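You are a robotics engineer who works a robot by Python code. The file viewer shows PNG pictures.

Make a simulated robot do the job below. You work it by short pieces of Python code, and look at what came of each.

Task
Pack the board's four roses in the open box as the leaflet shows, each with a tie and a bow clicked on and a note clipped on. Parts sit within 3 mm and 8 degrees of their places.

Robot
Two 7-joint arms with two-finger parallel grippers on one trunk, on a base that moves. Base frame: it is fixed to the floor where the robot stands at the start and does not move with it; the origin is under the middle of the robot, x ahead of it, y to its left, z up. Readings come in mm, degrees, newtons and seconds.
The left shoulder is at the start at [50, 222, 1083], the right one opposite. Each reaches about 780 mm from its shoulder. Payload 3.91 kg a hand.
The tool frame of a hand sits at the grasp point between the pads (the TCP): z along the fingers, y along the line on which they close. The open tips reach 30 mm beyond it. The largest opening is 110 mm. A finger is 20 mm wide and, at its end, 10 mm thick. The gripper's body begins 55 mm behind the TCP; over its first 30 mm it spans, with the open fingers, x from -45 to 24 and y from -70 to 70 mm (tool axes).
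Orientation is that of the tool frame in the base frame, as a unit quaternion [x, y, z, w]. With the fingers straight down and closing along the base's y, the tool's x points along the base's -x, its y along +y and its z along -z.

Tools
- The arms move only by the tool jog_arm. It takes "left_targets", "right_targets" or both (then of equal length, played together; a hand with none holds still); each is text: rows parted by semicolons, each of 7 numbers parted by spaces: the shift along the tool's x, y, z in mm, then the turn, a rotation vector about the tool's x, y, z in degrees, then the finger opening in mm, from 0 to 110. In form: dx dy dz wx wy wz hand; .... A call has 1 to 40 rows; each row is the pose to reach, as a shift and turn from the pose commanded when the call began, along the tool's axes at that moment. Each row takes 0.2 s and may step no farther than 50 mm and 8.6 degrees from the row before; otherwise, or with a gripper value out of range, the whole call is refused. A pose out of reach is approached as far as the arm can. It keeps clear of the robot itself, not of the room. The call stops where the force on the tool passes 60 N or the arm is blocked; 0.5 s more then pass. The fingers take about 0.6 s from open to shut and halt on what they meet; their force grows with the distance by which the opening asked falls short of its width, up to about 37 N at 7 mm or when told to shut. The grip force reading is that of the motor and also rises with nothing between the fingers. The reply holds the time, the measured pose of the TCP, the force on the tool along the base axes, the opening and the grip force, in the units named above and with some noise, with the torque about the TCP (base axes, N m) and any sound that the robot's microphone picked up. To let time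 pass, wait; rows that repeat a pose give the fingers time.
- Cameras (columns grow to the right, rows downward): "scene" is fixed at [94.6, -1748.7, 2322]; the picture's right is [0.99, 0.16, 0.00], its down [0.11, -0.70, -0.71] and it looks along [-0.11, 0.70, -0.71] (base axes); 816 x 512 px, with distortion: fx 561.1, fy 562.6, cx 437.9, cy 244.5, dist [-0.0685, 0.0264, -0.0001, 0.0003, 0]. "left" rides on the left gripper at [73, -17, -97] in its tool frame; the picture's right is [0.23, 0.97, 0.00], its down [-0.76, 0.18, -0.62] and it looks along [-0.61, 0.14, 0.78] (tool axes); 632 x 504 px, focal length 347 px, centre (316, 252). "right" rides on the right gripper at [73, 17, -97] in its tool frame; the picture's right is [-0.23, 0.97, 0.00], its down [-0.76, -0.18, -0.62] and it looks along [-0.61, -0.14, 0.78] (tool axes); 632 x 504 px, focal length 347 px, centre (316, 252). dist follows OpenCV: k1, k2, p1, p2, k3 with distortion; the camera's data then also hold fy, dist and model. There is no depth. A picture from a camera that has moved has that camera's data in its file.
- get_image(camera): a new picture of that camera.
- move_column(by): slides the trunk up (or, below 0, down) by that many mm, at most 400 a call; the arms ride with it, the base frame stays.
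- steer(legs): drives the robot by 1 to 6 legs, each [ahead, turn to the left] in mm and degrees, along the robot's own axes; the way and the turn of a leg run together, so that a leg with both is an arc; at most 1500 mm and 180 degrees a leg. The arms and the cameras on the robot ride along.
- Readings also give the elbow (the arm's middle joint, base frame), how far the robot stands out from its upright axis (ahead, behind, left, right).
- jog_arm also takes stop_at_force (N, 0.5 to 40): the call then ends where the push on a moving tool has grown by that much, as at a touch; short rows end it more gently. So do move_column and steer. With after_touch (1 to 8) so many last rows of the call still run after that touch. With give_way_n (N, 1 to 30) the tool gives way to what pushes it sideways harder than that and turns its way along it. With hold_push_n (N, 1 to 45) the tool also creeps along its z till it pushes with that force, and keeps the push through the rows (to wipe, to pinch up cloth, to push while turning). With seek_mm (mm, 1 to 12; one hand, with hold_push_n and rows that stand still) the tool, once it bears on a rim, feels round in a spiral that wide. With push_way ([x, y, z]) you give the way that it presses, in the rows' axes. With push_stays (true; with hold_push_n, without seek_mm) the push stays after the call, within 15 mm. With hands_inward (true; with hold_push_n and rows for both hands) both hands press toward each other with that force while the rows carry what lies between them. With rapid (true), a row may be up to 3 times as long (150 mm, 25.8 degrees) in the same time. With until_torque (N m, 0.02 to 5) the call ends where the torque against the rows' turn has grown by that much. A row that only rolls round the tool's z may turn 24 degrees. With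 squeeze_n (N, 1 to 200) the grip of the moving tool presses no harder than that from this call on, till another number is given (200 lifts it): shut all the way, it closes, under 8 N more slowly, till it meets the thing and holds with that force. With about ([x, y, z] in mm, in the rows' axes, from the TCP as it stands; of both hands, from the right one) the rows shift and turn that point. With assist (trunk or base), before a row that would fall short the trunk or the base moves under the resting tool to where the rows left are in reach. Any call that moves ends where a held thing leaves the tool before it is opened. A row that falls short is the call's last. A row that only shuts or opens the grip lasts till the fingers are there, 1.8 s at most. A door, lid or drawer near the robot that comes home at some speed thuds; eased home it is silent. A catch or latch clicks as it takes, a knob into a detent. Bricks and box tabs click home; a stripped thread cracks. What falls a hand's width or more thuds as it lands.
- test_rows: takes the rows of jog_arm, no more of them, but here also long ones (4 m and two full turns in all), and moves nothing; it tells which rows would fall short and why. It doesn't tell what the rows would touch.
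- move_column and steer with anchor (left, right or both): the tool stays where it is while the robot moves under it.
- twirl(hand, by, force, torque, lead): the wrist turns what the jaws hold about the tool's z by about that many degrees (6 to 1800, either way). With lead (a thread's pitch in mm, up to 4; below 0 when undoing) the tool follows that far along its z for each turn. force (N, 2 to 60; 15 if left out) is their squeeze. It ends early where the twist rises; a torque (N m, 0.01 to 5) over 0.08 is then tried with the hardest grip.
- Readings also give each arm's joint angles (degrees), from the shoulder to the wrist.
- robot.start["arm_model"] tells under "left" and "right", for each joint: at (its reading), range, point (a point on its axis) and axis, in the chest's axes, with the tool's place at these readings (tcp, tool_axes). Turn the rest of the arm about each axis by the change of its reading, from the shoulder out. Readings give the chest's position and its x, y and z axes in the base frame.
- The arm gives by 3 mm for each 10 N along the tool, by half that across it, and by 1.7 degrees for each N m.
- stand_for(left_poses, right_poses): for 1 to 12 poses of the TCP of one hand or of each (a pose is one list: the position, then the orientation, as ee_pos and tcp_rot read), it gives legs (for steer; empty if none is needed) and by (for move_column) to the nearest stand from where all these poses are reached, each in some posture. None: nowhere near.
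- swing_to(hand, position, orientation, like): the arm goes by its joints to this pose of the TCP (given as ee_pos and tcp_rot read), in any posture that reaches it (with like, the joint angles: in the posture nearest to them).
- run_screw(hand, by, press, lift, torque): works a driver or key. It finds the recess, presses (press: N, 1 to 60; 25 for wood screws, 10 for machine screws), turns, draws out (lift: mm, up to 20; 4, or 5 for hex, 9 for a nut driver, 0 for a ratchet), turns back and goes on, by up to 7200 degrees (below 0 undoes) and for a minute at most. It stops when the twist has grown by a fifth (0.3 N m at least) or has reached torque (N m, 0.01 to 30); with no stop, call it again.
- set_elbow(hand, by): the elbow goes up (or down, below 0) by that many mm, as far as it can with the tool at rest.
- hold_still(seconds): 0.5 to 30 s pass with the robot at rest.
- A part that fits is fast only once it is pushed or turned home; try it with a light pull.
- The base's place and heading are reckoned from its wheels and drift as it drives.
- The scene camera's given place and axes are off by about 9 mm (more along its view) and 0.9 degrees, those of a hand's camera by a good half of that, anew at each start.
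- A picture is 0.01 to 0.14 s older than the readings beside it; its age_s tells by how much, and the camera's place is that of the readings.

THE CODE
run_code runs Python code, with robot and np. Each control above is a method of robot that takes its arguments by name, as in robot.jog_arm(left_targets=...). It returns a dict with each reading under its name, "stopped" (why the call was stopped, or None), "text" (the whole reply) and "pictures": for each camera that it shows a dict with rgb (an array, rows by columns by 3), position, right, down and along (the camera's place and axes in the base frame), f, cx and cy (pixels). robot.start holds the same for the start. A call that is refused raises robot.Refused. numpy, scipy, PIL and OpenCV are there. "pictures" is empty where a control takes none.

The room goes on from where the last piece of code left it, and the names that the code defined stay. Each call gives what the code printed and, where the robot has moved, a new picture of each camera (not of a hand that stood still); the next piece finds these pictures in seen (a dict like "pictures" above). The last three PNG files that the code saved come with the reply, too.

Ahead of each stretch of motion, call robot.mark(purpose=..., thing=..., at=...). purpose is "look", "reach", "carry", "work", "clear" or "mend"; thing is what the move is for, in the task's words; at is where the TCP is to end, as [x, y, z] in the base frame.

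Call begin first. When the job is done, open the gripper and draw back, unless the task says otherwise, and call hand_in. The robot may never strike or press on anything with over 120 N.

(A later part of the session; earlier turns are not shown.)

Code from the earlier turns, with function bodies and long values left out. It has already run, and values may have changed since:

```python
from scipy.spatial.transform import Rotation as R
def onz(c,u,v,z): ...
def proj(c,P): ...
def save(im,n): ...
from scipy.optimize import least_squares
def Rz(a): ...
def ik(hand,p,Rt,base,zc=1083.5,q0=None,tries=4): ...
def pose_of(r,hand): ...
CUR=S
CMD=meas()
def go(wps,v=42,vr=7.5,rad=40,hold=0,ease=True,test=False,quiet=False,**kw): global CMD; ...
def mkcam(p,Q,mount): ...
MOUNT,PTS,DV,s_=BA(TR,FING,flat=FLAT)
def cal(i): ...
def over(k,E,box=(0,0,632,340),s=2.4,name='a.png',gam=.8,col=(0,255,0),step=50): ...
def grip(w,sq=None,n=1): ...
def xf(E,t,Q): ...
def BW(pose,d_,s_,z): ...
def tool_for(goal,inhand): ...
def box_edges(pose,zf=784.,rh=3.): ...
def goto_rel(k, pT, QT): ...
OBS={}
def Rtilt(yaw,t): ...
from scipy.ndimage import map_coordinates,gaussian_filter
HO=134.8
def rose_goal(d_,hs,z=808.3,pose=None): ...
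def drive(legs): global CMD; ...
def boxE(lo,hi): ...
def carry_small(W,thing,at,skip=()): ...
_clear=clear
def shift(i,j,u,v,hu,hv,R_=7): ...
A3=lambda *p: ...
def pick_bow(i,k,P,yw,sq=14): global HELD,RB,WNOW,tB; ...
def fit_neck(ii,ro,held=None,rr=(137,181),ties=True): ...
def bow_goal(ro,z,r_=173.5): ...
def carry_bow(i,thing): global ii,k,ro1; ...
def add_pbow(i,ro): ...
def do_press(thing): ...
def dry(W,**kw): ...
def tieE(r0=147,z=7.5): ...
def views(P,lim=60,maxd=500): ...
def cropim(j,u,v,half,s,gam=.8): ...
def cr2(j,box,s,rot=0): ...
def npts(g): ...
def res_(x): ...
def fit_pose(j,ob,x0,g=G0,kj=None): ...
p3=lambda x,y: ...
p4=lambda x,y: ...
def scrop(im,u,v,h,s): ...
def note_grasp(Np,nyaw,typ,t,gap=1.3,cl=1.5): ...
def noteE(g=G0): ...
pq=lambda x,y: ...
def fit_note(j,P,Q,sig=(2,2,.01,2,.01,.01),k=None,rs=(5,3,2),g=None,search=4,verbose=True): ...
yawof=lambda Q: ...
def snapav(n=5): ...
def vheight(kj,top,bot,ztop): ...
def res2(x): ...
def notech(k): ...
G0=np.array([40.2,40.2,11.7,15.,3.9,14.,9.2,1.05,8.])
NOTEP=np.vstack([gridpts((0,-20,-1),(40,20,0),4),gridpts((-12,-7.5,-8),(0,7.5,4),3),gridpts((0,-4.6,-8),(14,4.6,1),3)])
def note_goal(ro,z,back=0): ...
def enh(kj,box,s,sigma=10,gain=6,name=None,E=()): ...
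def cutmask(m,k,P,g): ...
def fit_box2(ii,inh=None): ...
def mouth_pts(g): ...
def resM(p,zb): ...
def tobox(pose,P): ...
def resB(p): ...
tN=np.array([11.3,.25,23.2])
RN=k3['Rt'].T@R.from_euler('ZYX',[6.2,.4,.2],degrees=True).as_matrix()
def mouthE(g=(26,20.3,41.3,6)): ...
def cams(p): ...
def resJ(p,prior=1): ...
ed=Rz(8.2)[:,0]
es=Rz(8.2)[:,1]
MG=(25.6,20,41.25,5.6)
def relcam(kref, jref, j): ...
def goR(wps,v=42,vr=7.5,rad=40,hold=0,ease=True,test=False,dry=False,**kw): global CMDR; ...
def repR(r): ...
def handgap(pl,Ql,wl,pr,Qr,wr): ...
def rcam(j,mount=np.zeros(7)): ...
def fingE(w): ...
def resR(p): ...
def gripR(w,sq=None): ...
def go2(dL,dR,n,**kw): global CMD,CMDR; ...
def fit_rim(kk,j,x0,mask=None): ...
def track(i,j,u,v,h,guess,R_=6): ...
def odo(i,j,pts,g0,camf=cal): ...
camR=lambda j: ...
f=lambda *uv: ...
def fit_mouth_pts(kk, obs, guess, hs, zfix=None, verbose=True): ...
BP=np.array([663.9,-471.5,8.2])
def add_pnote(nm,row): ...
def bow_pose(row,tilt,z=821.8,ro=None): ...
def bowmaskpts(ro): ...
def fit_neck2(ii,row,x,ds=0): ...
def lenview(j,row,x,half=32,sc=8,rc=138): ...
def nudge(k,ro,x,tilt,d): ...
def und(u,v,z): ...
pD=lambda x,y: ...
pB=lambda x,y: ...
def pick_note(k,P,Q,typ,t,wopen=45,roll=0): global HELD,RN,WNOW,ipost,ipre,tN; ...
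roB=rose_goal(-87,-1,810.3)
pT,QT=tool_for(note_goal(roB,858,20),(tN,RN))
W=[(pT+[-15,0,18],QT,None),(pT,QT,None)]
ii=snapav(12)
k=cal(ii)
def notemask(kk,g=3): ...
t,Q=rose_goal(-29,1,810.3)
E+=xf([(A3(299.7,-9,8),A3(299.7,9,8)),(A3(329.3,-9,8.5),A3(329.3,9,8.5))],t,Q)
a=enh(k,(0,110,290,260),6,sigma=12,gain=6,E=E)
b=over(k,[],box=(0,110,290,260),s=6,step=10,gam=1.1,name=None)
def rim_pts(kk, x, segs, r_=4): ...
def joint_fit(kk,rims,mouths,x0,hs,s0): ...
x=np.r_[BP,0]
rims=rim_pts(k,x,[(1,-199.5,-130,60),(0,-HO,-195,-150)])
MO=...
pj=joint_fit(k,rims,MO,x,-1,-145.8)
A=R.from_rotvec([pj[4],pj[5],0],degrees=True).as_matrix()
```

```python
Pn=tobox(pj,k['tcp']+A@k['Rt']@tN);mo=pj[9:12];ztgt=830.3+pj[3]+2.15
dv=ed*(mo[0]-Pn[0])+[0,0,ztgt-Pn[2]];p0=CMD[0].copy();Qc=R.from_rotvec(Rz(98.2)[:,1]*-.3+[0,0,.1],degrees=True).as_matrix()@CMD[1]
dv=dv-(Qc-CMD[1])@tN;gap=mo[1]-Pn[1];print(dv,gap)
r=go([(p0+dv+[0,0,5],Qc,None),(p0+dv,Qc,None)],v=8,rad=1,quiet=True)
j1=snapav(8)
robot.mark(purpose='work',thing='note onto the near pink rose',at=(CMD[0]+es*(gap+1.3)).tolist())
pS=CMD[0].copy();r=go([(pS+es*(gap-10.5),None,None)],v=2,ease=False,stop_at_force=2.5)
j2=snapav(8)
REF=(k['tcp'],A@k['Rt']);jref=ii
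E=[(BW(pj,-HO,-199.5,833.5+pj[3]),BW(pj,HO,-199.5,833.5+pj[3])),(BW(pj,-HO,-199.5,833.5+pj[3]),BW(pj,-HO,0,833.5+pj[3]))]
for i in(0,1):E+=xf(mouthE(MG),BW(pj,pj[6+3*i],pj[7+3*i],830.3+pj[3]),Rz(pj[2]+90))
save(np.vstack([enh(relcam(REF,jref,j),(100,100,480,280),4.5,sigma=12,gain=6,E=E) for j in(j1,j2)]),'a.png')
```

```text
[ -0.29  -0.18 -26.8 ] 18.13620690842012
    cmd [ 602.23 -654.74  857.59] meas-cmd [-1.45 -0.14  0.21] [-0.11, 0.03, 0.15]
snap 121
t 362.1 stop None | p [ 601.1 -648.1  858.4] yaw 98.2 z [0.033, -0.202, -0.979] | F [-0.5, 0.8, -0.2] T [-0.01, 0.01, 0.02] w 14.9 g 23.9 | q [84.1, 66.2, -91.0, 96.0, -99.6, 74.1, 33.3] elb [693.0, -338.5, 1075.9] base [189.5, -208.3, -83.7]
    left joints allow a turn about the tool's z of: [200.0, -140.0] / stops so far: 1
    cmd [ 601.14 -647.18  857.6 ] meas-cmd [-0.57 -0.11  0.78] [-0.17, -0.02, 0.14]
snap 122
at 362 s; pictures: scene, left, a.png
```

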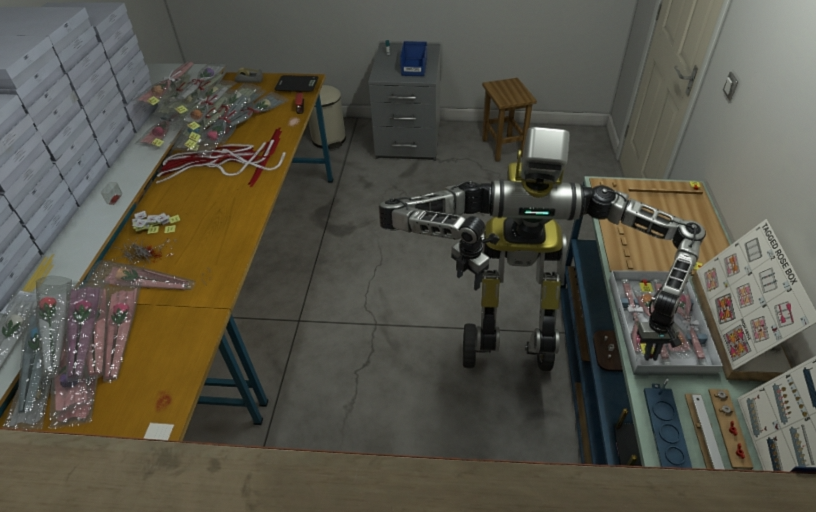

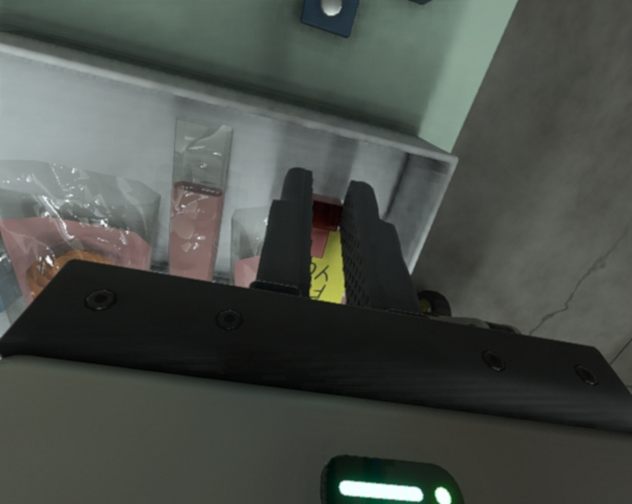

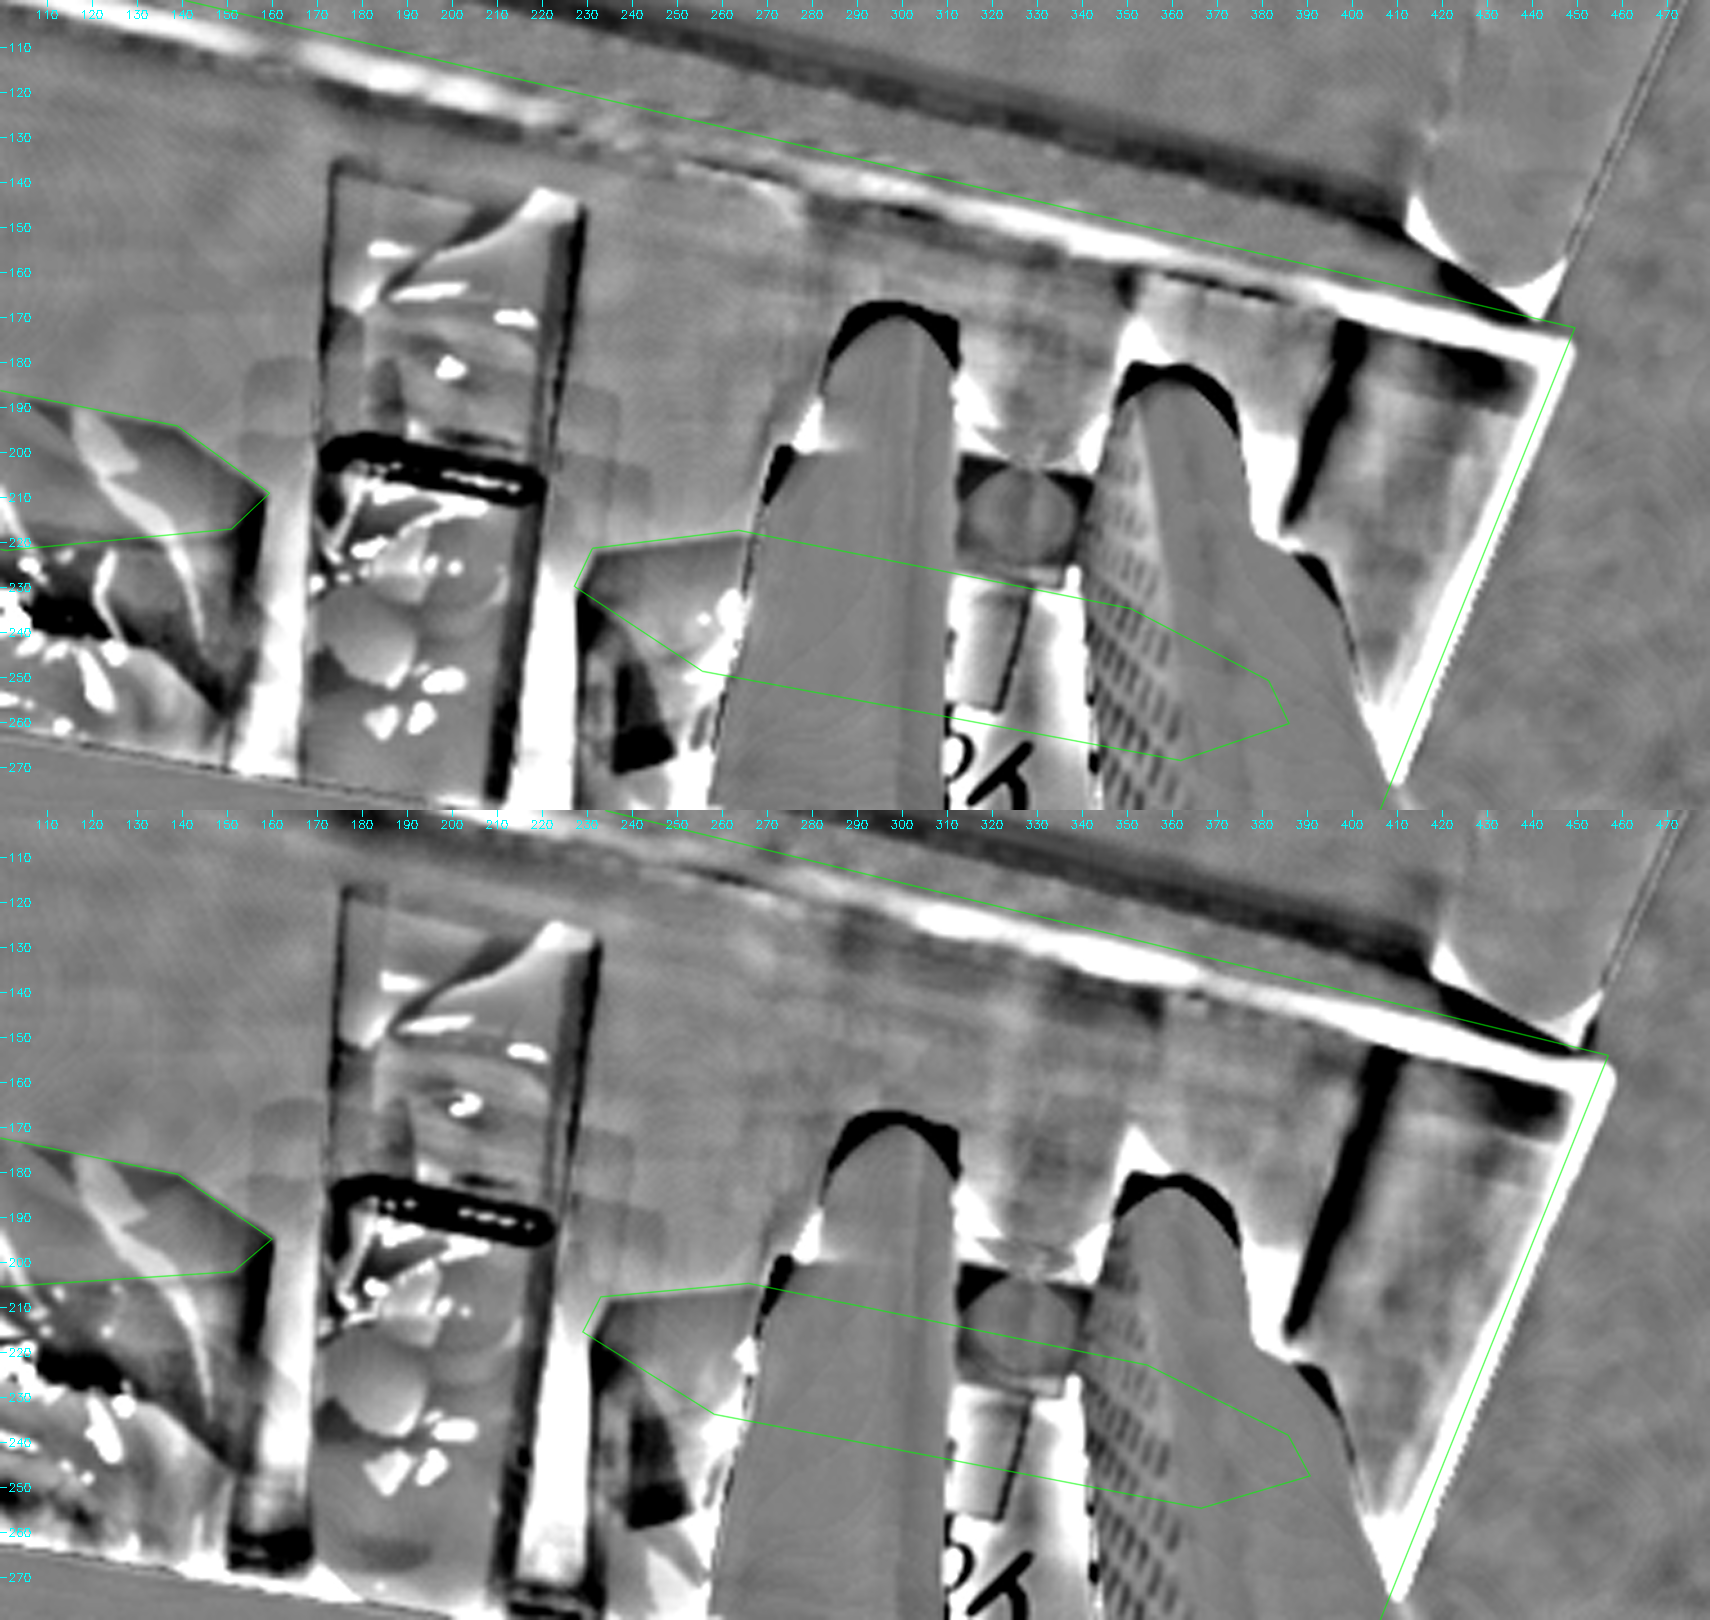

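```python
r=go([(CMD[0]+es*11.8-ed*.4,None,None)],v=2,ease=False,stop_at_force=2.5)
j3=snapav(8)
save(enh(relcam(REF,jref,j3),(100,70,480,270),4.5,sigma=12,gain=6,E=E),'a.png')
```

```text
t 363.7 stop None | p [ 598.5 -637.1  858.2] yaw 98.2 z [0.033, -0.202, -0.979] | F [-0.2, -0.3, -0.6] T [-0.01, -0.01, -0.02] w 14.9 g 23.5 | q [83.9, 68.1, -90.9, 99.3, -100.1, 74.2, 34.7] elb [693.9, -331.4, 1078.7] base [189.5, -208.3, -83.7]
    left joints allow a turn about the tool's z of: [200.0, -130.0] / stops so far: 1
    cmd [ 599.06 -635.55  857.6 ] meas-cmd [-0.82 -0.6   0.45] [-0.2, -0.04, 0.15]
snap 123
at 364 s; pictures: scene, left, a.png
```

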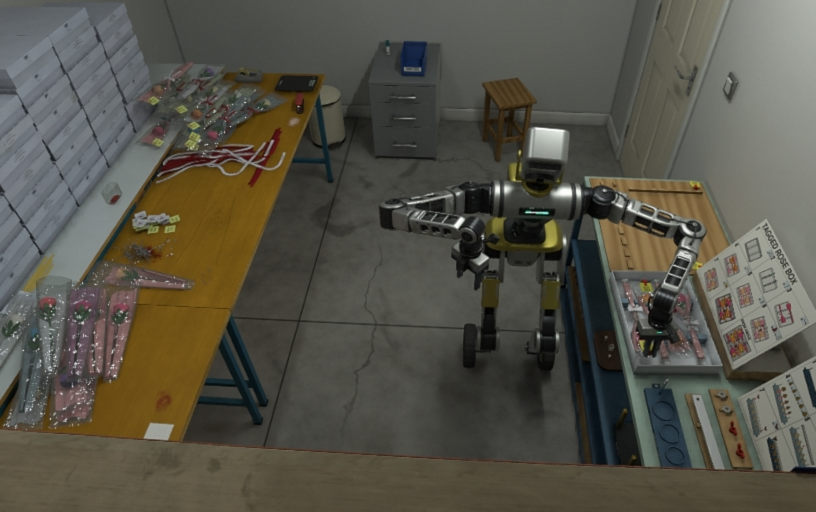

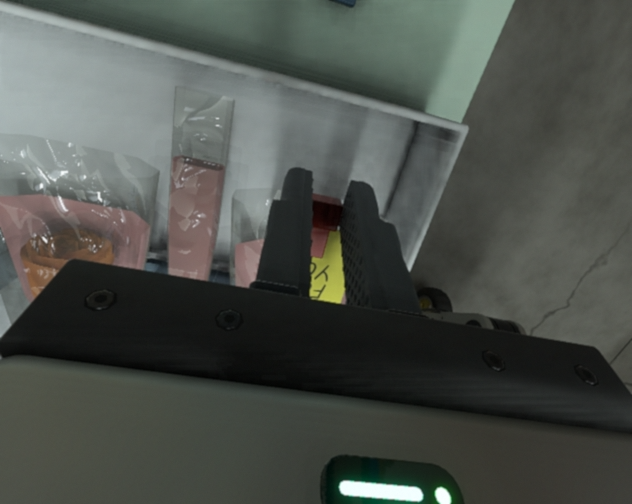

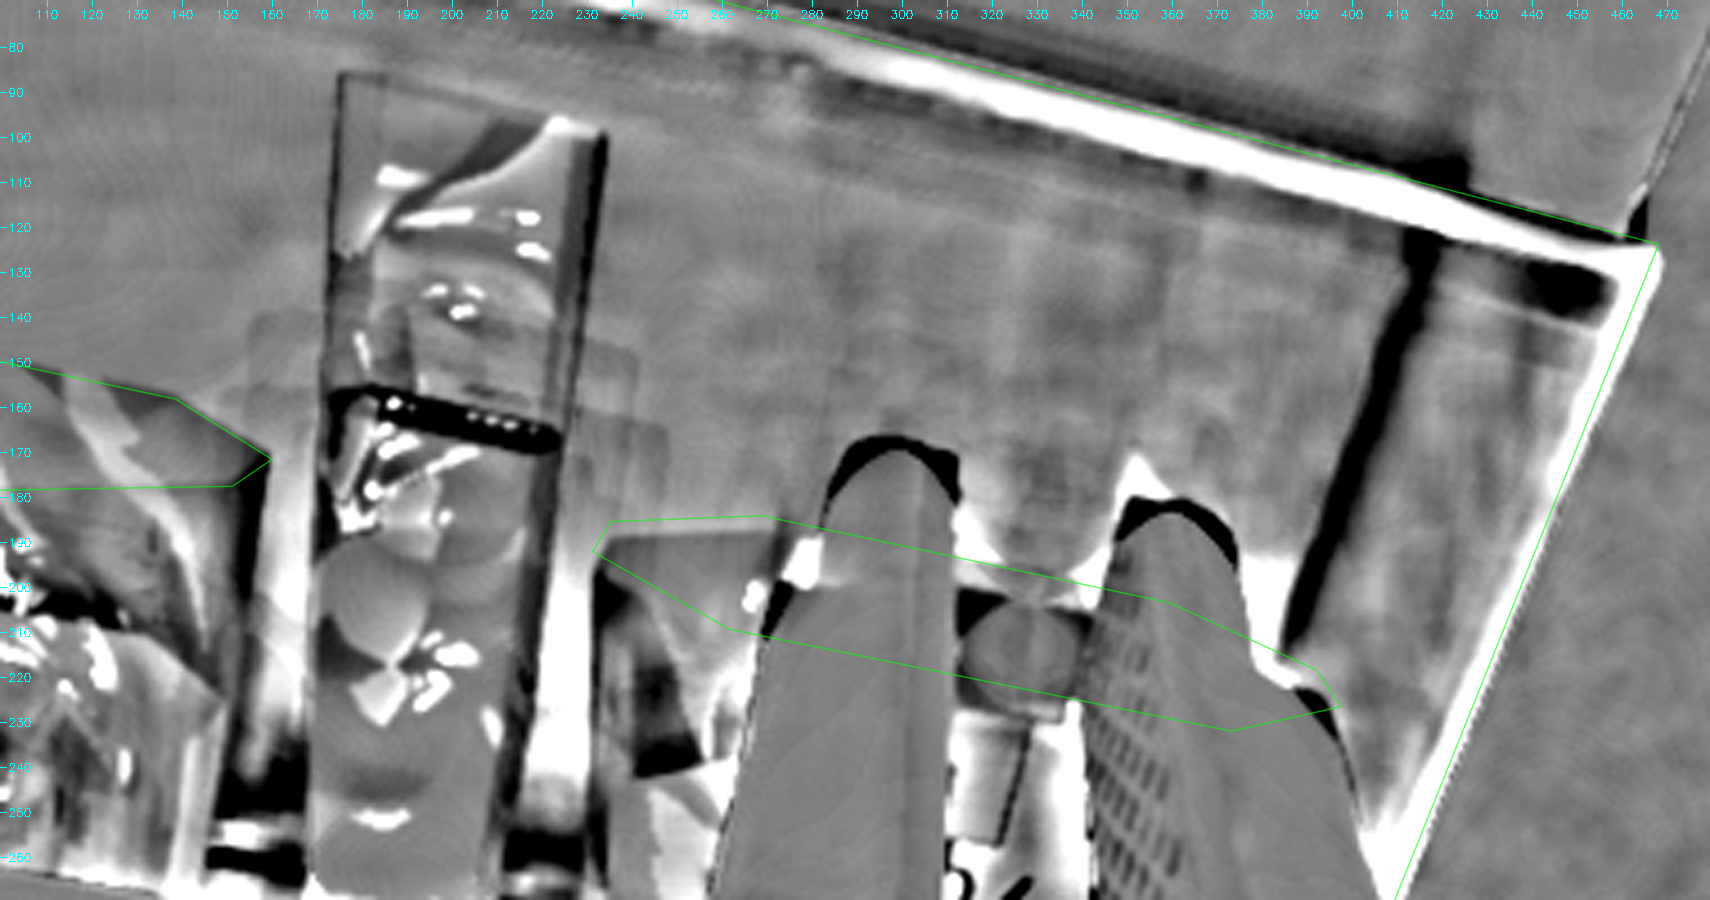

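```python
robot.mark(purpose='clear',thing='note on the near pink rose',at=(CMD[0]+[0,0,45]).tolist())
r=grip(44);HELD=None
j4=snapav(6);k4_=cal(j4)
Pn,Qn=fit_note(j4,k4_['tcp']+k4_['Rt']@tN,k4_['Rt']@RN,sig=(3,3,2,2,2,2),search=0);print('note moved by',Rz(8.2).T@(Pn-k4_['tcp']-k4_['Rt']@tN),R.from_matrix(Qn).as_euler('ZYX',degrees=True),shift(j3,j4,326,280,11,14))
add_pnote('B',(-87,-1))
NC=np.array([850,-184,795.3]);TC=30;pg,Qg=note_grasp(NC,161,-1,TC,gap=2.2,cl=1.8);print(pg)
W=[(CMD[0]+[0,-1,45],None,44),(CMD[0]+[10,80,75],Rtilt(103,14),46),([690,-230,920],Rtilt(150,26),50),(pg+[-50,25,65],Qg,52),(pg+[0,0,32],Qg,52)]
dry(W,rad=40);_clear(W+[(pg,Qg,45)],rad=40,skip=('table',))
```

```text
t 364.4 stop None | p [ 598.5 -637.   858. ] yaw 98.3 z [0.029, -0.201, -0.979] | F [-0.7, -0.3, -0.3] T [0.01, -0.03, 0.02] w 44.0 g 0.1 | q [83.9, 68.1, -90.9, 99.3, -100.1, 74.2, 34.7] elb [693.9, -331.4, 1078.7] base [189.5, -208.3, -83.7]
    left joints allow a turn about the tool's z of: [200.0, -130.0] / stops so far: 1
snap 124
edgefit [-0.35, 0.93, -0.82, -0.55, -1.94, -1.52] n {0: 26, 1: 26, 3: 7, 4: 7} med px 0.07
note moved by [-0.21  0.97 -0.82] [98.01 -2.   -1.42] [0.01 0.08]
[ 849.15 -183.71  820.48]
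18 rows; last -404.24 -311.89 -77.77 22.35 16.39 -58.96 52.00
left hand would fall short: row 9, 10, 11, 12, 13, 14, 15, 16, 17, 18 (row 9: joint 4 at its end (1 is at the shoulder); short by 19.0 mm and 3.0 degrees; another posture of the arm reaches the last pose; with assist the robot looks for a place from which the rows are in reach)
clearance {'hand-riser': (-3.7, 0.96), 'hand-pnoteB': (1.9, 0.02), 'hand-placed2_0': (9.7, 0.02), 'hand-leaflet': (10.9, 1.0), 'hand-box near': (12.8, 0.02), 'hand-placed4_5': (26.2, 0.02), 'hand-box right': (27.1, 0.02), 'hand-box left': (27.5, 1.0), 'hand-box far': (27.9, 1.0)}
at 364 s; pictures: scene, left
```

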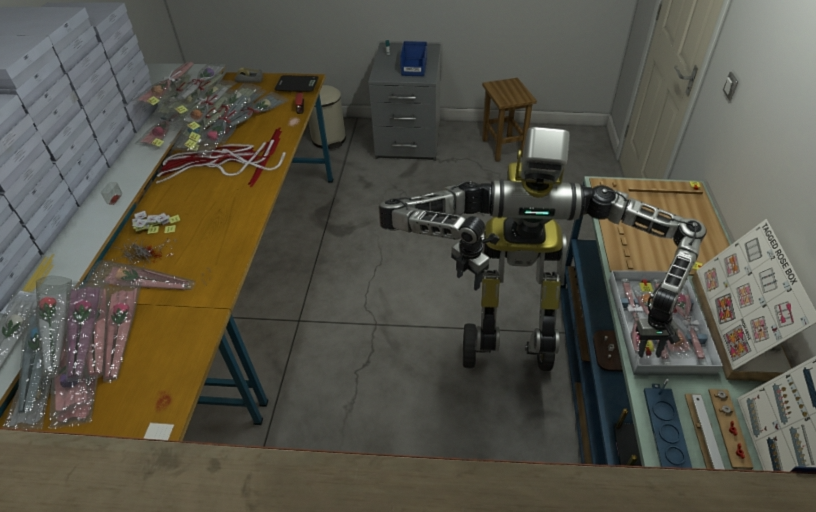

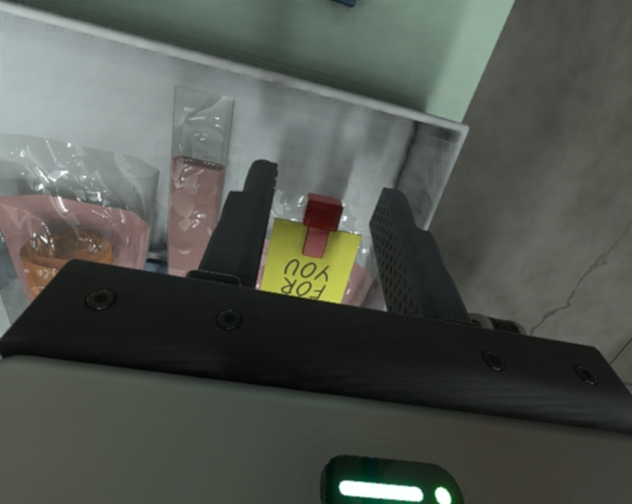

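```python
def obsE(ob):return xf(boxE(-ob[2],ob[2]),ob[0],ob[1])
E=obsE(OBS['riser'])+obsE(OBS['leaflet'])+xf(noteE(G0),NC,Rz(161))
save(np.vstack([np.hstack([over(cal(j),E,box=(0,0,316,290),s=2.8,name=None,gam=.6) for j in js]) for js in((24,25),(26,41))]),'a.png')
```

```text
at 364 s; pictures: a.png
```

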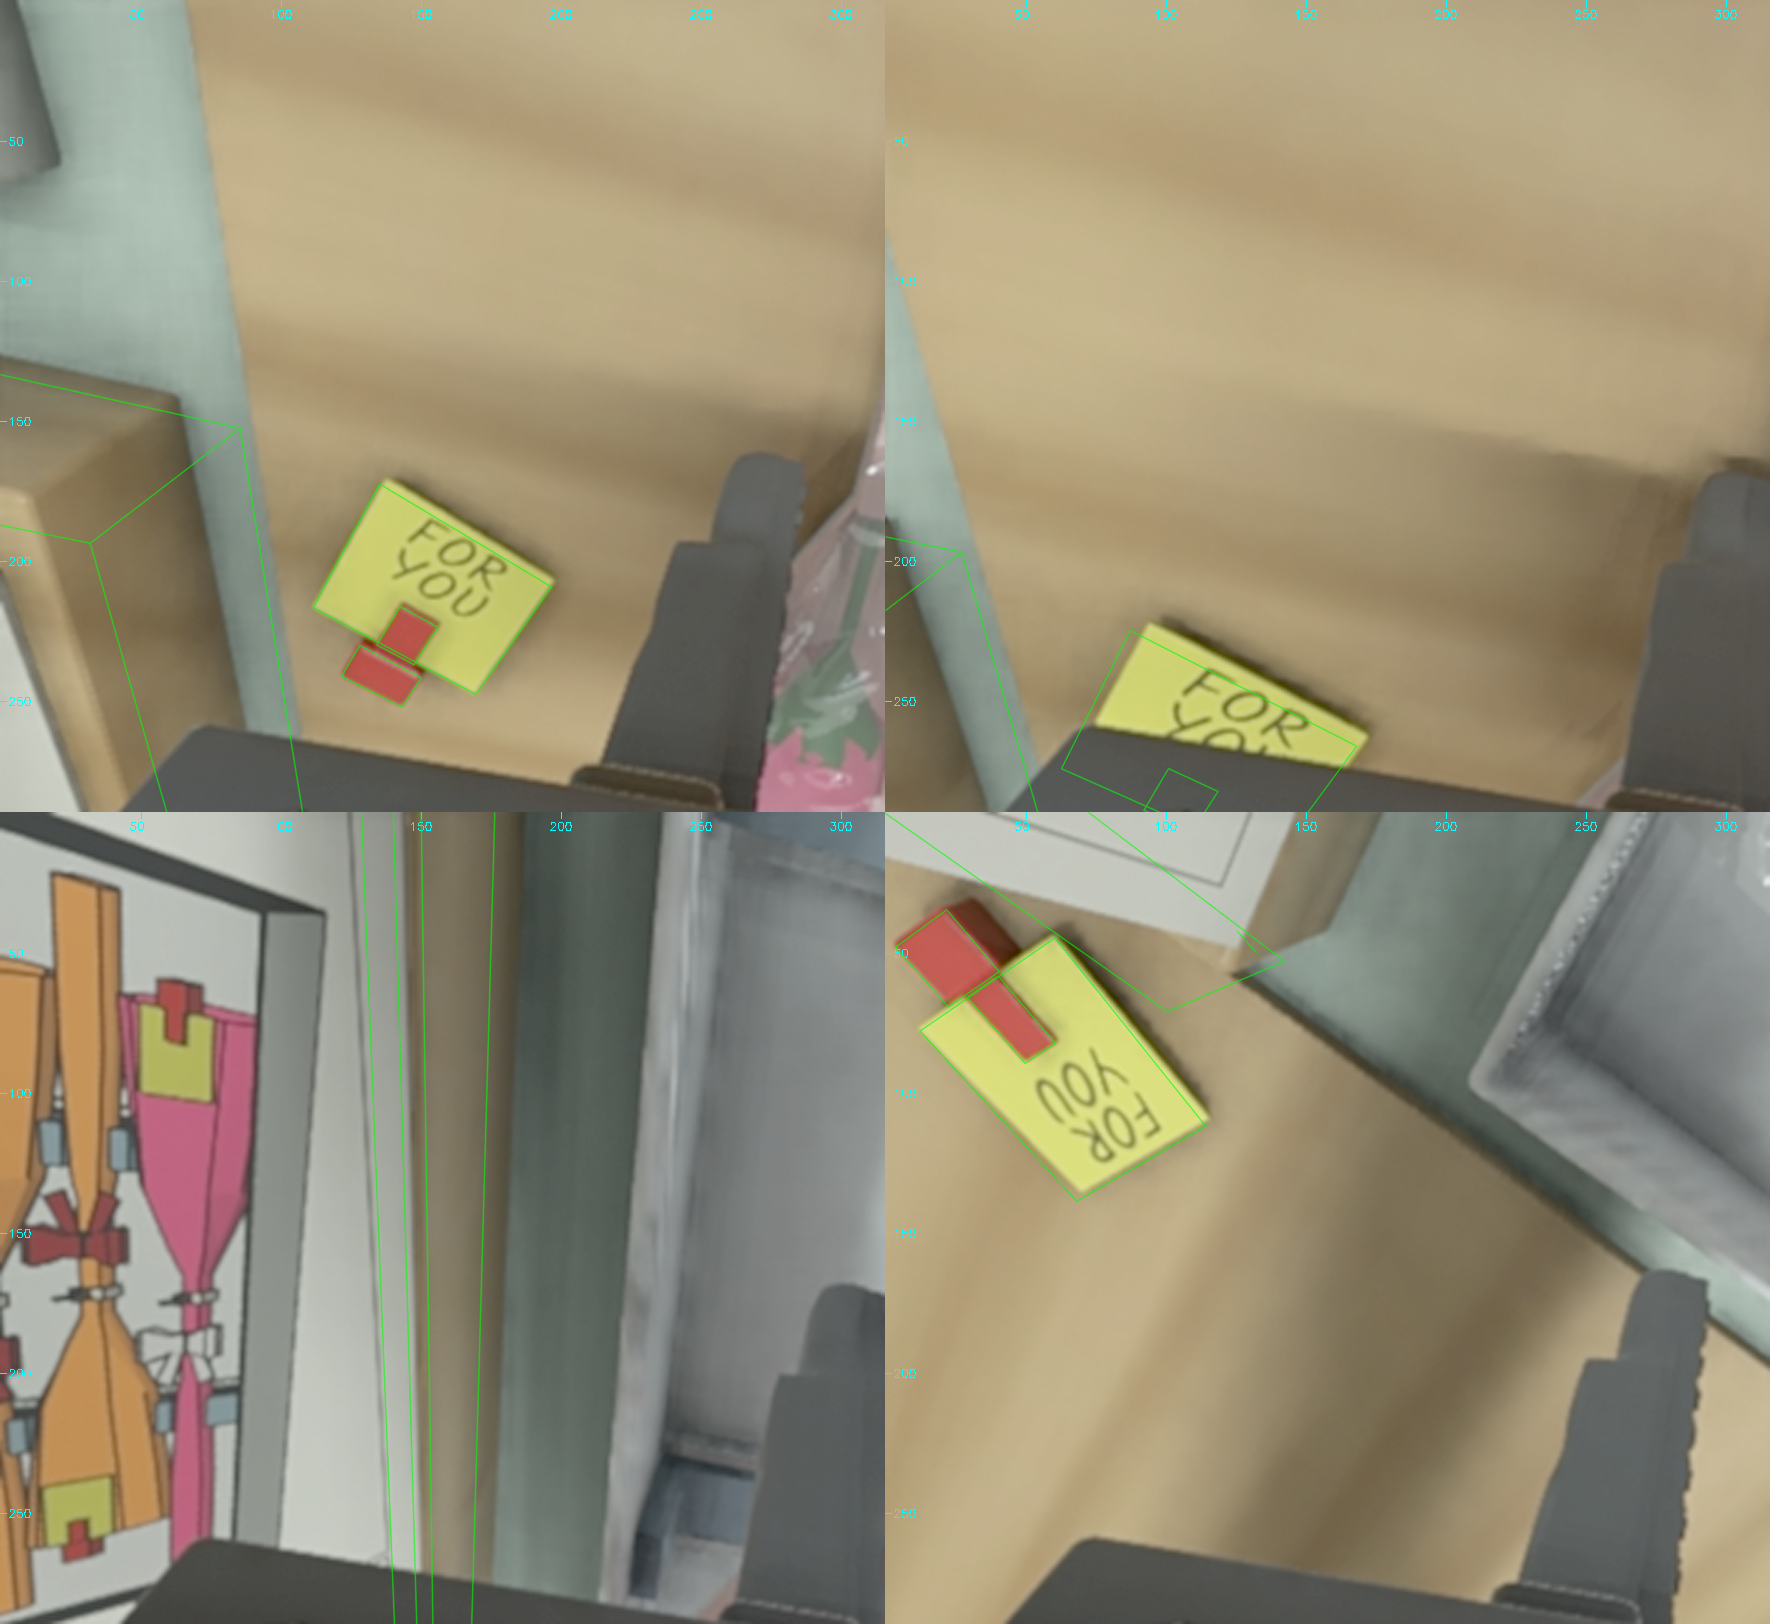

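```python
k24=cal(24);c1=onz(k24,63,141.5,781);c2=onz(k24,86,260,781);c3=onz(cal(41),158,42.5,781);print(c1,c2,c3,onz(k24,10,175,831),onz(cal(41),128,48,838))
o_=OBS['riser'];lo=o_[1].T@(c1-o_[0]);print(lo)
OBS['riser']=(o_[0]+o_[1]@[0,-6,0],o_[1],np.array([90.,216,26]))
ND=np.array([911,301.5,795.3])
def inh(Np,ny,typ,t):
    p_,Q_=note_grasp(Np,ny,typ,t,gap=2.2,cl=1.8);return p_,Q_,(Q_.T@(Np-p_),Q_.T@Rz(ny))
for back in(175,200,225):
    b=[189.5-back*np.cos(np.radians(-83.7)),-208.3-back*np.sin(np.radians(-83.7)),-83.7];print(back,np.round(b,1))
    for nm,Np,ny,typ,t,row in(('C',NC,161,-1,30,(29,-1)),('D',ND,96,1,20,(87,1)),('D',ND,96,1,30,(87,1))):
        p_,Q_,ih=inh(Np,ny,typ,t);pT,QT=tool_for(note_goal(rose_goal(*row,810.3),858,20),ih)
        for pp_,QQ in((p_,Q_),(pT,QT)):
            e,q=ik('left',pp_,QQ,b,zc=1091,q0=[85,100,-90,80,-90,75,20]);print('   ',nm,t,pp_.round(),round(e,1),q.round())
```

```text
[ 808.63 -236.74  781.  ] [ 904.56 -227.35  781.  ] [ 808.35 -238.    781.  ] [ 805. -234.  831.] [ 806.28 -247.46  838.  ]
[-95.17 211.16 -24.  ]
175 [170.3 -34.4 -83.7]
    C 30 [ 849. -184.  820.] 0.0 [  84.  118. -107.  105. -123.   52.   68.]
    C 30 [ 716. -630.  883.] 0.0 [ 84.  45. -86.  37. -89.  56.  -7.]
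    D 20 [913. 280. 821.] 8.5 [ -60.   64.  136.    8.   -3.  -77. -108.]
    D 20 [ 723. -275.  884.] 0.0 [ 86. 114. -93. 114. -92.  63.   2.]
    D 30 [913. 282. 820.] 3.0 [ -53.   71. -136.    8.   72.   70.   74.]
    D 30 [ 724. -276.  883.] 0.0 [ 89. 119. -98. 117. -94.  52.   0.]
200 [167.6  -9.5 -83.7]
    C 30 [ 849. -184.  820.] 0.0 [  84.  113. -107.  102. -123.   53.   69.]
    C 30 [ 716. -630.  883.] 2.3 [ 83.  29. -60.   8.  74. -59. 157.]
    D 20 [913. 280. 821.] 2.2 [ -58.   66.  130.    8.    0.  -79. -105.]
    D 20 [ 723. -275.  884.] 0.0 [ 86. 109. -93. 111. -92.  64.   4.]
    D 30 [913. 282. 820.] 0.0 [ 107.  117. -122.   20. -108.   76.   91.]
    D 30 [ 724. -276.  883.] 0.0 [ 88. 114. -97. 114. -94.  51.   3.]
225 [164.8  15.3 -83.7]
    C 30 [ 849. -184.  820.] 0.0 [  84.  109. -106.  100. -122.   54.   71.]
    C 30 [ 716. -630.  883.] 20.1 [ 83.  28. -64.   8.  77. -55. 158.]
    D 20 [913. 280. 821.] 0.0 [ 104.  118. -116.   22. -101.   78.   88.]
    D 20 [ 723. -275.  884.] 0.0 [ 86. 104. -92. 107. -93.  64.   5.]
    D 30 [913. 282. 820.] 0.0 [ 102.  118. -122.   29. -104.   77.   98.]
    D 30 [ 724. -276.  883.] 0.0 [ 87. 109. -96. 111. -95.  51.   5.]
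at 364 s; pictures: none, as the robot has not moved
```

```python
pg,Qg=note_grasp(NC,161,-1,TC,gap=2.2,cl=1.8)
W=[(CMD[0]+[0,-1,45],None,44),(CMD[0]+[45,90,70],Rtilt(103,12),46),([755,-260,915],Rtilt(140,18),48),(pg+[-35,15,62],Rtilt(160,28),50),(pg+[0,0,32],Qg,50)]
dry(W,rad=40);_clear(W+[(pg,Qg,45)],rad=40,skip=('table',))
```

```text
17 rows; last -404.24 -311.89 -77.77 22.35 16.39 -58.96 50.00
left hand would fall short: row 12, 13, 14, 15, 16 (row 12: joint 2 at its end (1 is at the shoulder); short by 6.0 mm and 1.0 degrees; another posture of the arm reaches the last pose; with assist the robot looks for a place from which the rows are in reach)
clearance {'hand-pnoteB': (1.9, 0.02), 'hand-riser': (9.0, 0.96), 'hand-placed2_0': (9.7, 0.02), 'hand-leaflet': (10.9, 1.0), 'hand-box near': (12.8, 0.02), 'hand-placed4_5': (26.2, 0.02), 'hand-box right': (27.1, 0.02), 'hand-box left': (27.5, 1.0), 'hand-box far': (27.9, 1.0)}
at 364 s; pictures: scene
```

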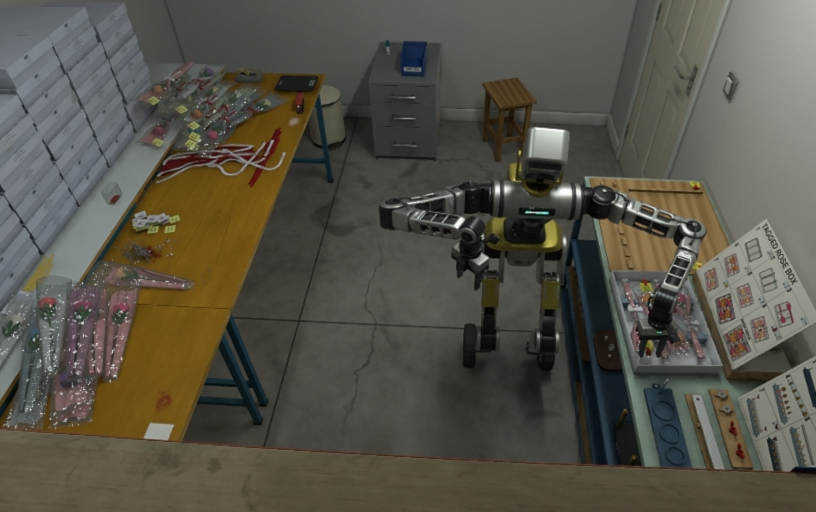

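```python
r=go([(CMD[0]+[0,-1,62],None,46)],test=True)
robot.mark(purpose='reach',thing='third note',at=pg.tolist())
r=drive([[-140,0]]);CMDR=pose_of(CUR,'right')
W=[(CMD[0]+[110,200,5],Rtilt(135,20),48),(pg+[-45,15,62],Rtilt(160,29),50),(pg+[0,0,32],Qg,50)]
dry(W,rad=40);_clear(W+[(pg,Qg,45)],rad=40,skip=('table',))
```

```text
t 365.6 stop None | p [ 599.8 -637.   920.7] yaw 98.2 z [0.03, -0.202, -0.979] | F [0.5, -0.1, 0.9] T [0.01, 0.02, 0.0] w 45.6 g 0.0 | q [91.1, 68.4, -88.7, 99.7, -95.8, 82.4, 33.6] elb [692.7, -330.6, 1092.6] base [189.5, -208.3, -83.7]
    left joints allow a turn about the tool's z of: [200.0, -140.0] / stops so far: 1
    cmd [ 599.06 -636.55  919.6 ] meas-cmd [0.38 0.39 0.88] [-0.2, 0.01, 0.08]
t 367.2 stop None | p [ 584.3 -498.7  920.6] yaw 98.2 z [0.03, -0.202, -0.979] | F [-0.2, 0.0, 0.2] T [0.01, 0.01, -0.01] w 45.6 g 0.0 | q [91.1, 68.5, -88.7, 99.7, -95.8, 82.4, 33.6] elb [679.3, -189.3, 1093.2] base [174.7, -69.4, -83.5]
    stops so far: 1
    cmd [ 584.4  -497.89  920.01]
13 rows; last -280.83 -307.22 10.44 22.41 16.21 -58.81 50.00
every row is in reach
clearance {'hand-riser': (8.9, 0.95), 'hand-leaflet': (10.9, 1.0), 'hand-box left': (27.5, 1.0), 'hand-box far': (27.9, 1.0)}
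at 367 s; pictures: scene, right, left
```

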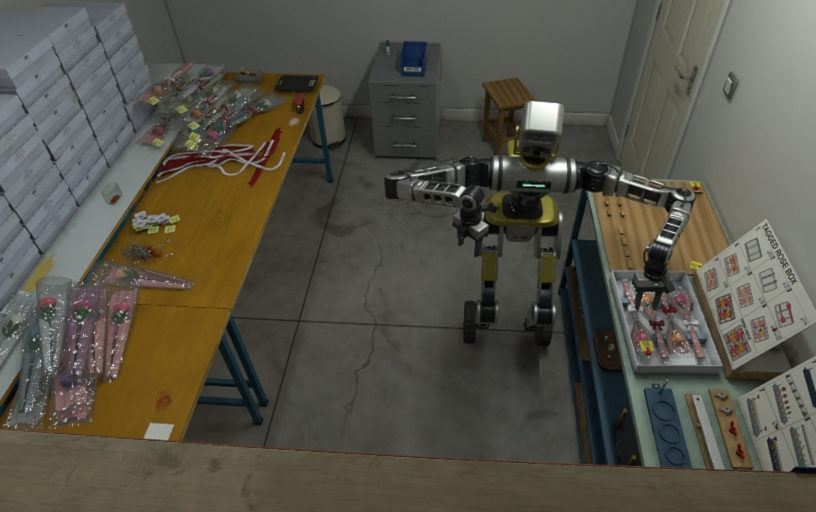

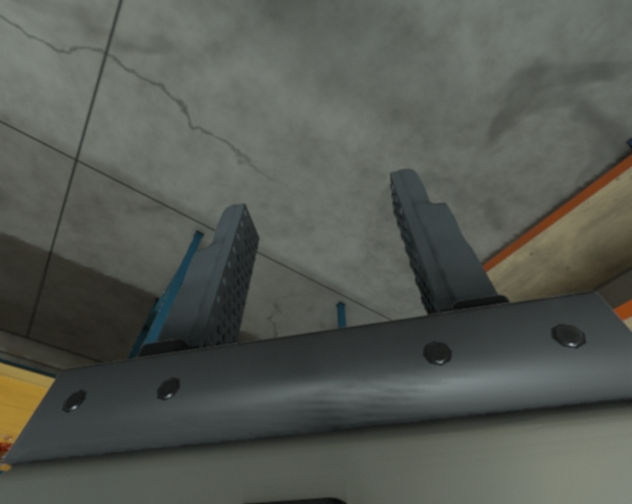

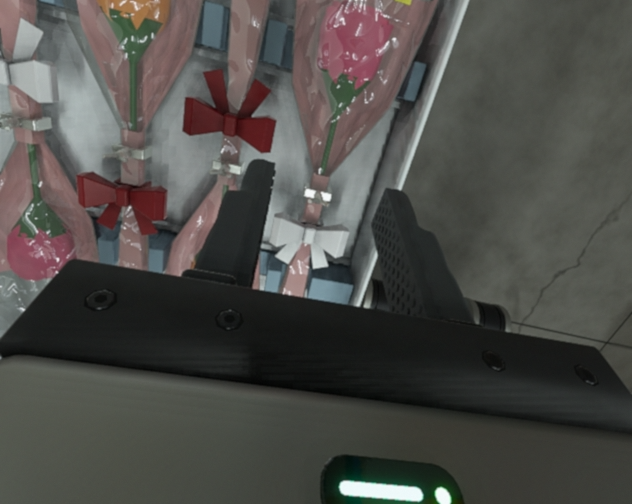

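```python
jv=snapav(8);x=fit_box2(jv);print(x-np.r_[BP,0])
save(np.hstack([lenview(jv,row,x,half=24,sc=10,rc=136) for row in((87,1),(29,-1),(-29,1),(-87,-1))]) if proj(cal(jv),rose_goal(87,1,810,x[:3])[0]+es*-136)[0,0]>24 else np.hstack([lenview(jv,row,x,half=24,sc=10,rc=136) for row in((29,-1),(-29,1),(-87,-1))]),'a.png')
```

```text
snap 125
edgefit [664.49, -472.14, 8.25, 0.74] n {1: 46, 3: 12, 4: 4, 5: 1, 7: 3, 8: 2, 15: 2, 16: 4, 30: 3, 31: 1, 33: 6, 34: 3, 35: 3, 37: 6, 38: 3, 39: 3, 40: 2, 41: 6} med px 0.18
[ 0.59 -0.64  0.05  0.74]
at 367 s; pictures: a.png
```

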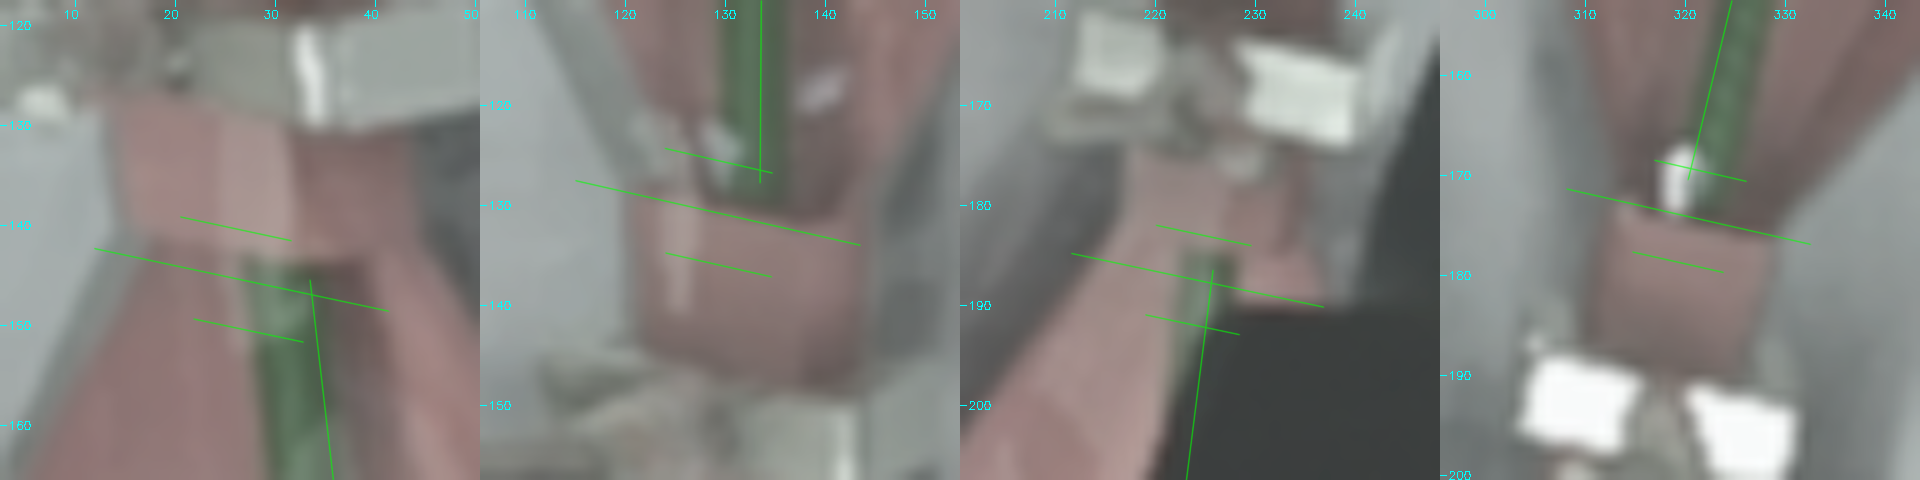

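```python
r=go(W,rad=40,test=True);iC=snapav(6);k=cal(iC)
PC1,QC1=fit_note(iC,NC,Rz(161),sig=(3,3,2,3,.5,.5));print(PC1,R.from_matrix(QC1).as_euler('ZYX',degrees=True))
_=over(k,xf(noteE(G0),PC1,QC1)+obsE(OBS['riser'])+obsE(OBS['leaflet']),box=(180,60,560,330),s=3.5,step=20)
```

```text
t 370.8 stop None | p [ 848.1 -185.7  852.5] yaw 161.0 z [0.47, -0.165, -0.867] | F [0.5, 0.1, 0.1] T [-0.01, 0.0, -0.02] w 50.0 g 0.0 | q [91.3, 127.1, -104.4, 109.3, -120.6, 59.1, 57.1] elb [627.7, 94.5, 1080.2] base [171.8, -72.3, -83.7]
    left joints allow a turn about the tool's z of: [320.0, -150.0] / stops so far: 1
    cmd [ 849.15 -183.71  852.49] meas-cmd [-1.76 -0.53 -0.52] [-0.08, 0.12, -0.12]
snap 126
edgefit [0.88, -2.52, -0.72, -0.42, 3.72, 0.01] n {0: 30, 1: 30, 2: 30, 3: 7, 4: 7} med px 0.06
[ 850.88 -186.52  794.58] [160.58   3.72  -0.  ]
at 371 s; pictures: scene, left, a.png
```

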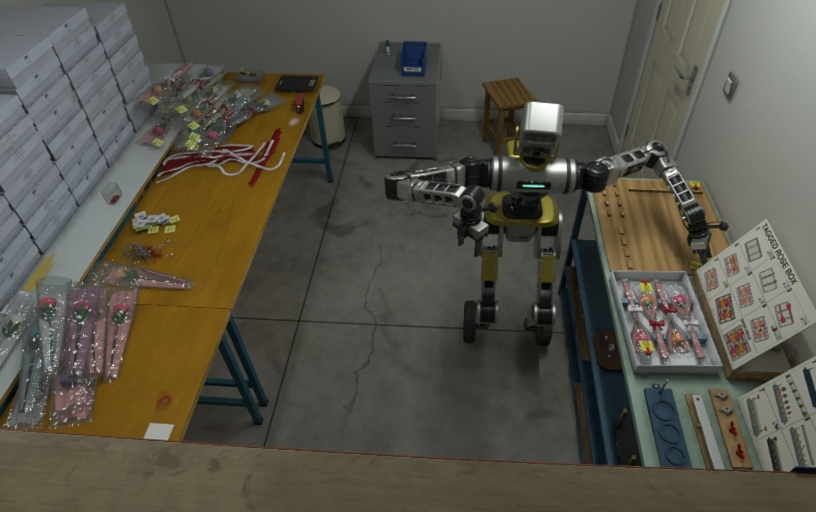

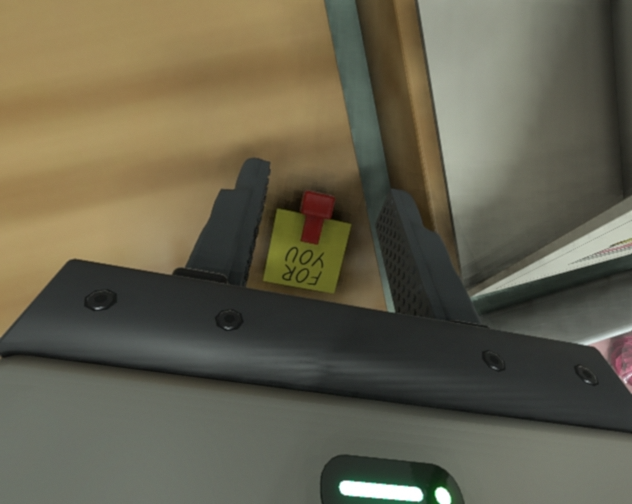

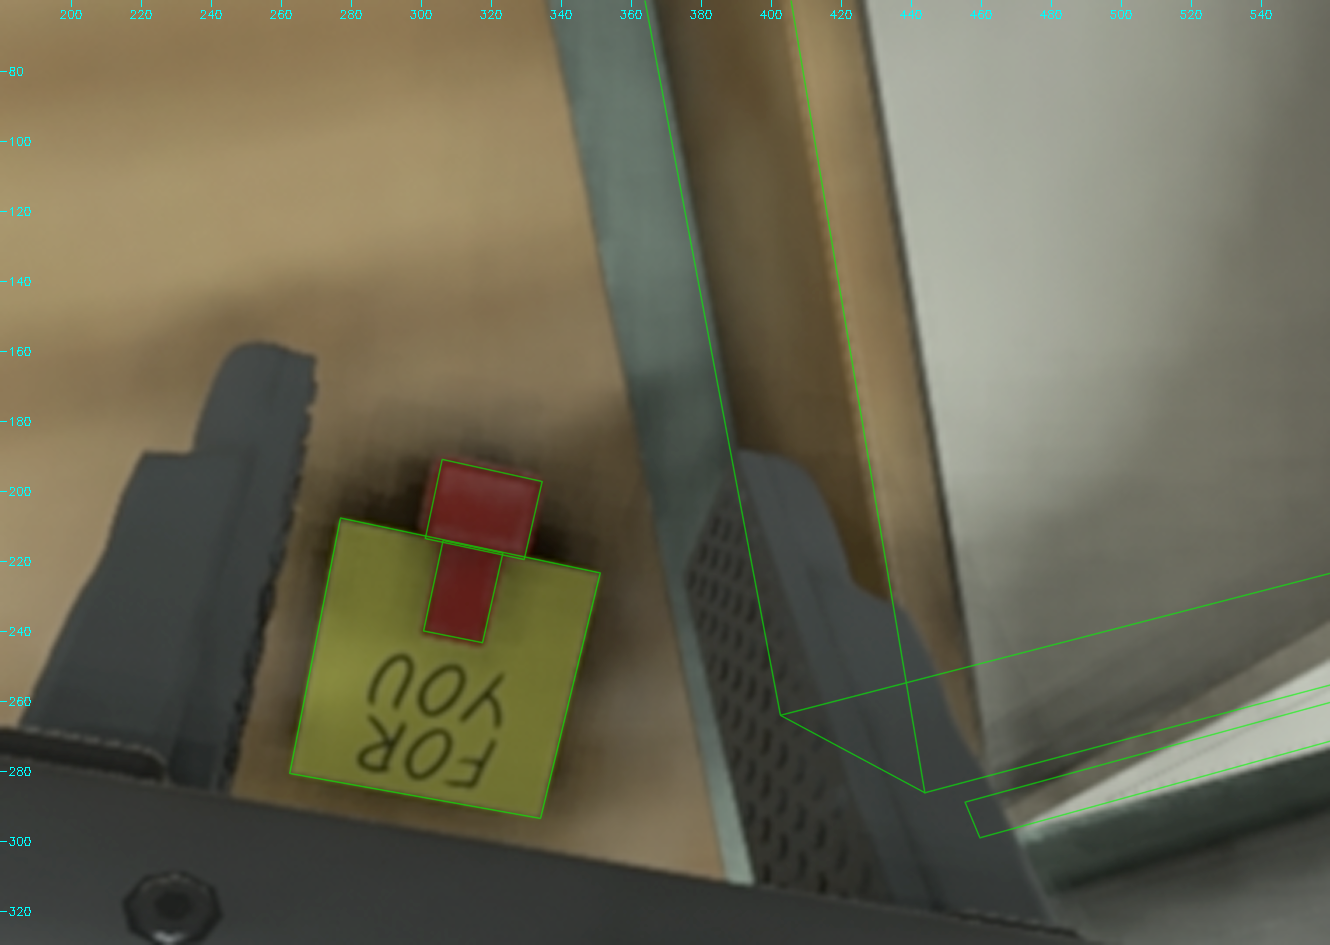

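```python
pg,Qg=note_grasp(PC1,yawof(QC1),-1,TC,gap=2.6,cl=1.8)
print(_clear([(pg+k['tcp']*0,Qg,42)],start=(k['tcp'],k['Rt']),w0=46,skip=('table',)))
p,Qc=goto_rel(k,pg,Qg)
r=go([(p+[0,0,18],Qc,43),(p,Qc,42)],v=10,rad=4,quiet=True);print('F',r['left_wrist_force'],r['robot x, y, heading'])
ipre=snapav(8);k2=cal(ipre)
P2,Q2=fit_note(ipre,k2['tcp']+(PC1-pg),QC1,sig=(3,3,2,2,2,.5),search=0)
print('in hand',k2['Rt'].T@(P2-k2['tcp']),'planned',Qg.T@(PC1-pg),R.from_matrix(Q2).as_euler('ZYX',degrees=True))
_=over(k2,xf(noteE(G0),P2,Q2),box=(230,130,420,320),s=5,step=20,gam=.6)
```

```text
clearance {'hand-riser': (9.1, 1.0), 'hand-leaflet': (10.4, 1.0), 'hand-box left': (25.9, 1.0), 'hand-box far': (26.3, 1.0)}
9.1
    cmd [ 851.61 -185.61  820.69] meas-cmd [-1.49 -0.44 -0.07] [-0.1, 0.19, 0.23]
F [-0.1, 0.0, 0.3] [171.8, -72.3, -83.7]
snap 127
edgefit [-0.3, 1.14, -0.09, -0.05, 0.42, -0.01] n {0: 23, 3: 7, 4: 7} med px 0.06
in hand [-12.42  -1.02  22.47] planned [-11.84   0.    22.7 ] [160.53   4.14  -0.02]
at 373 s; pictures: scene, left, a.png
```

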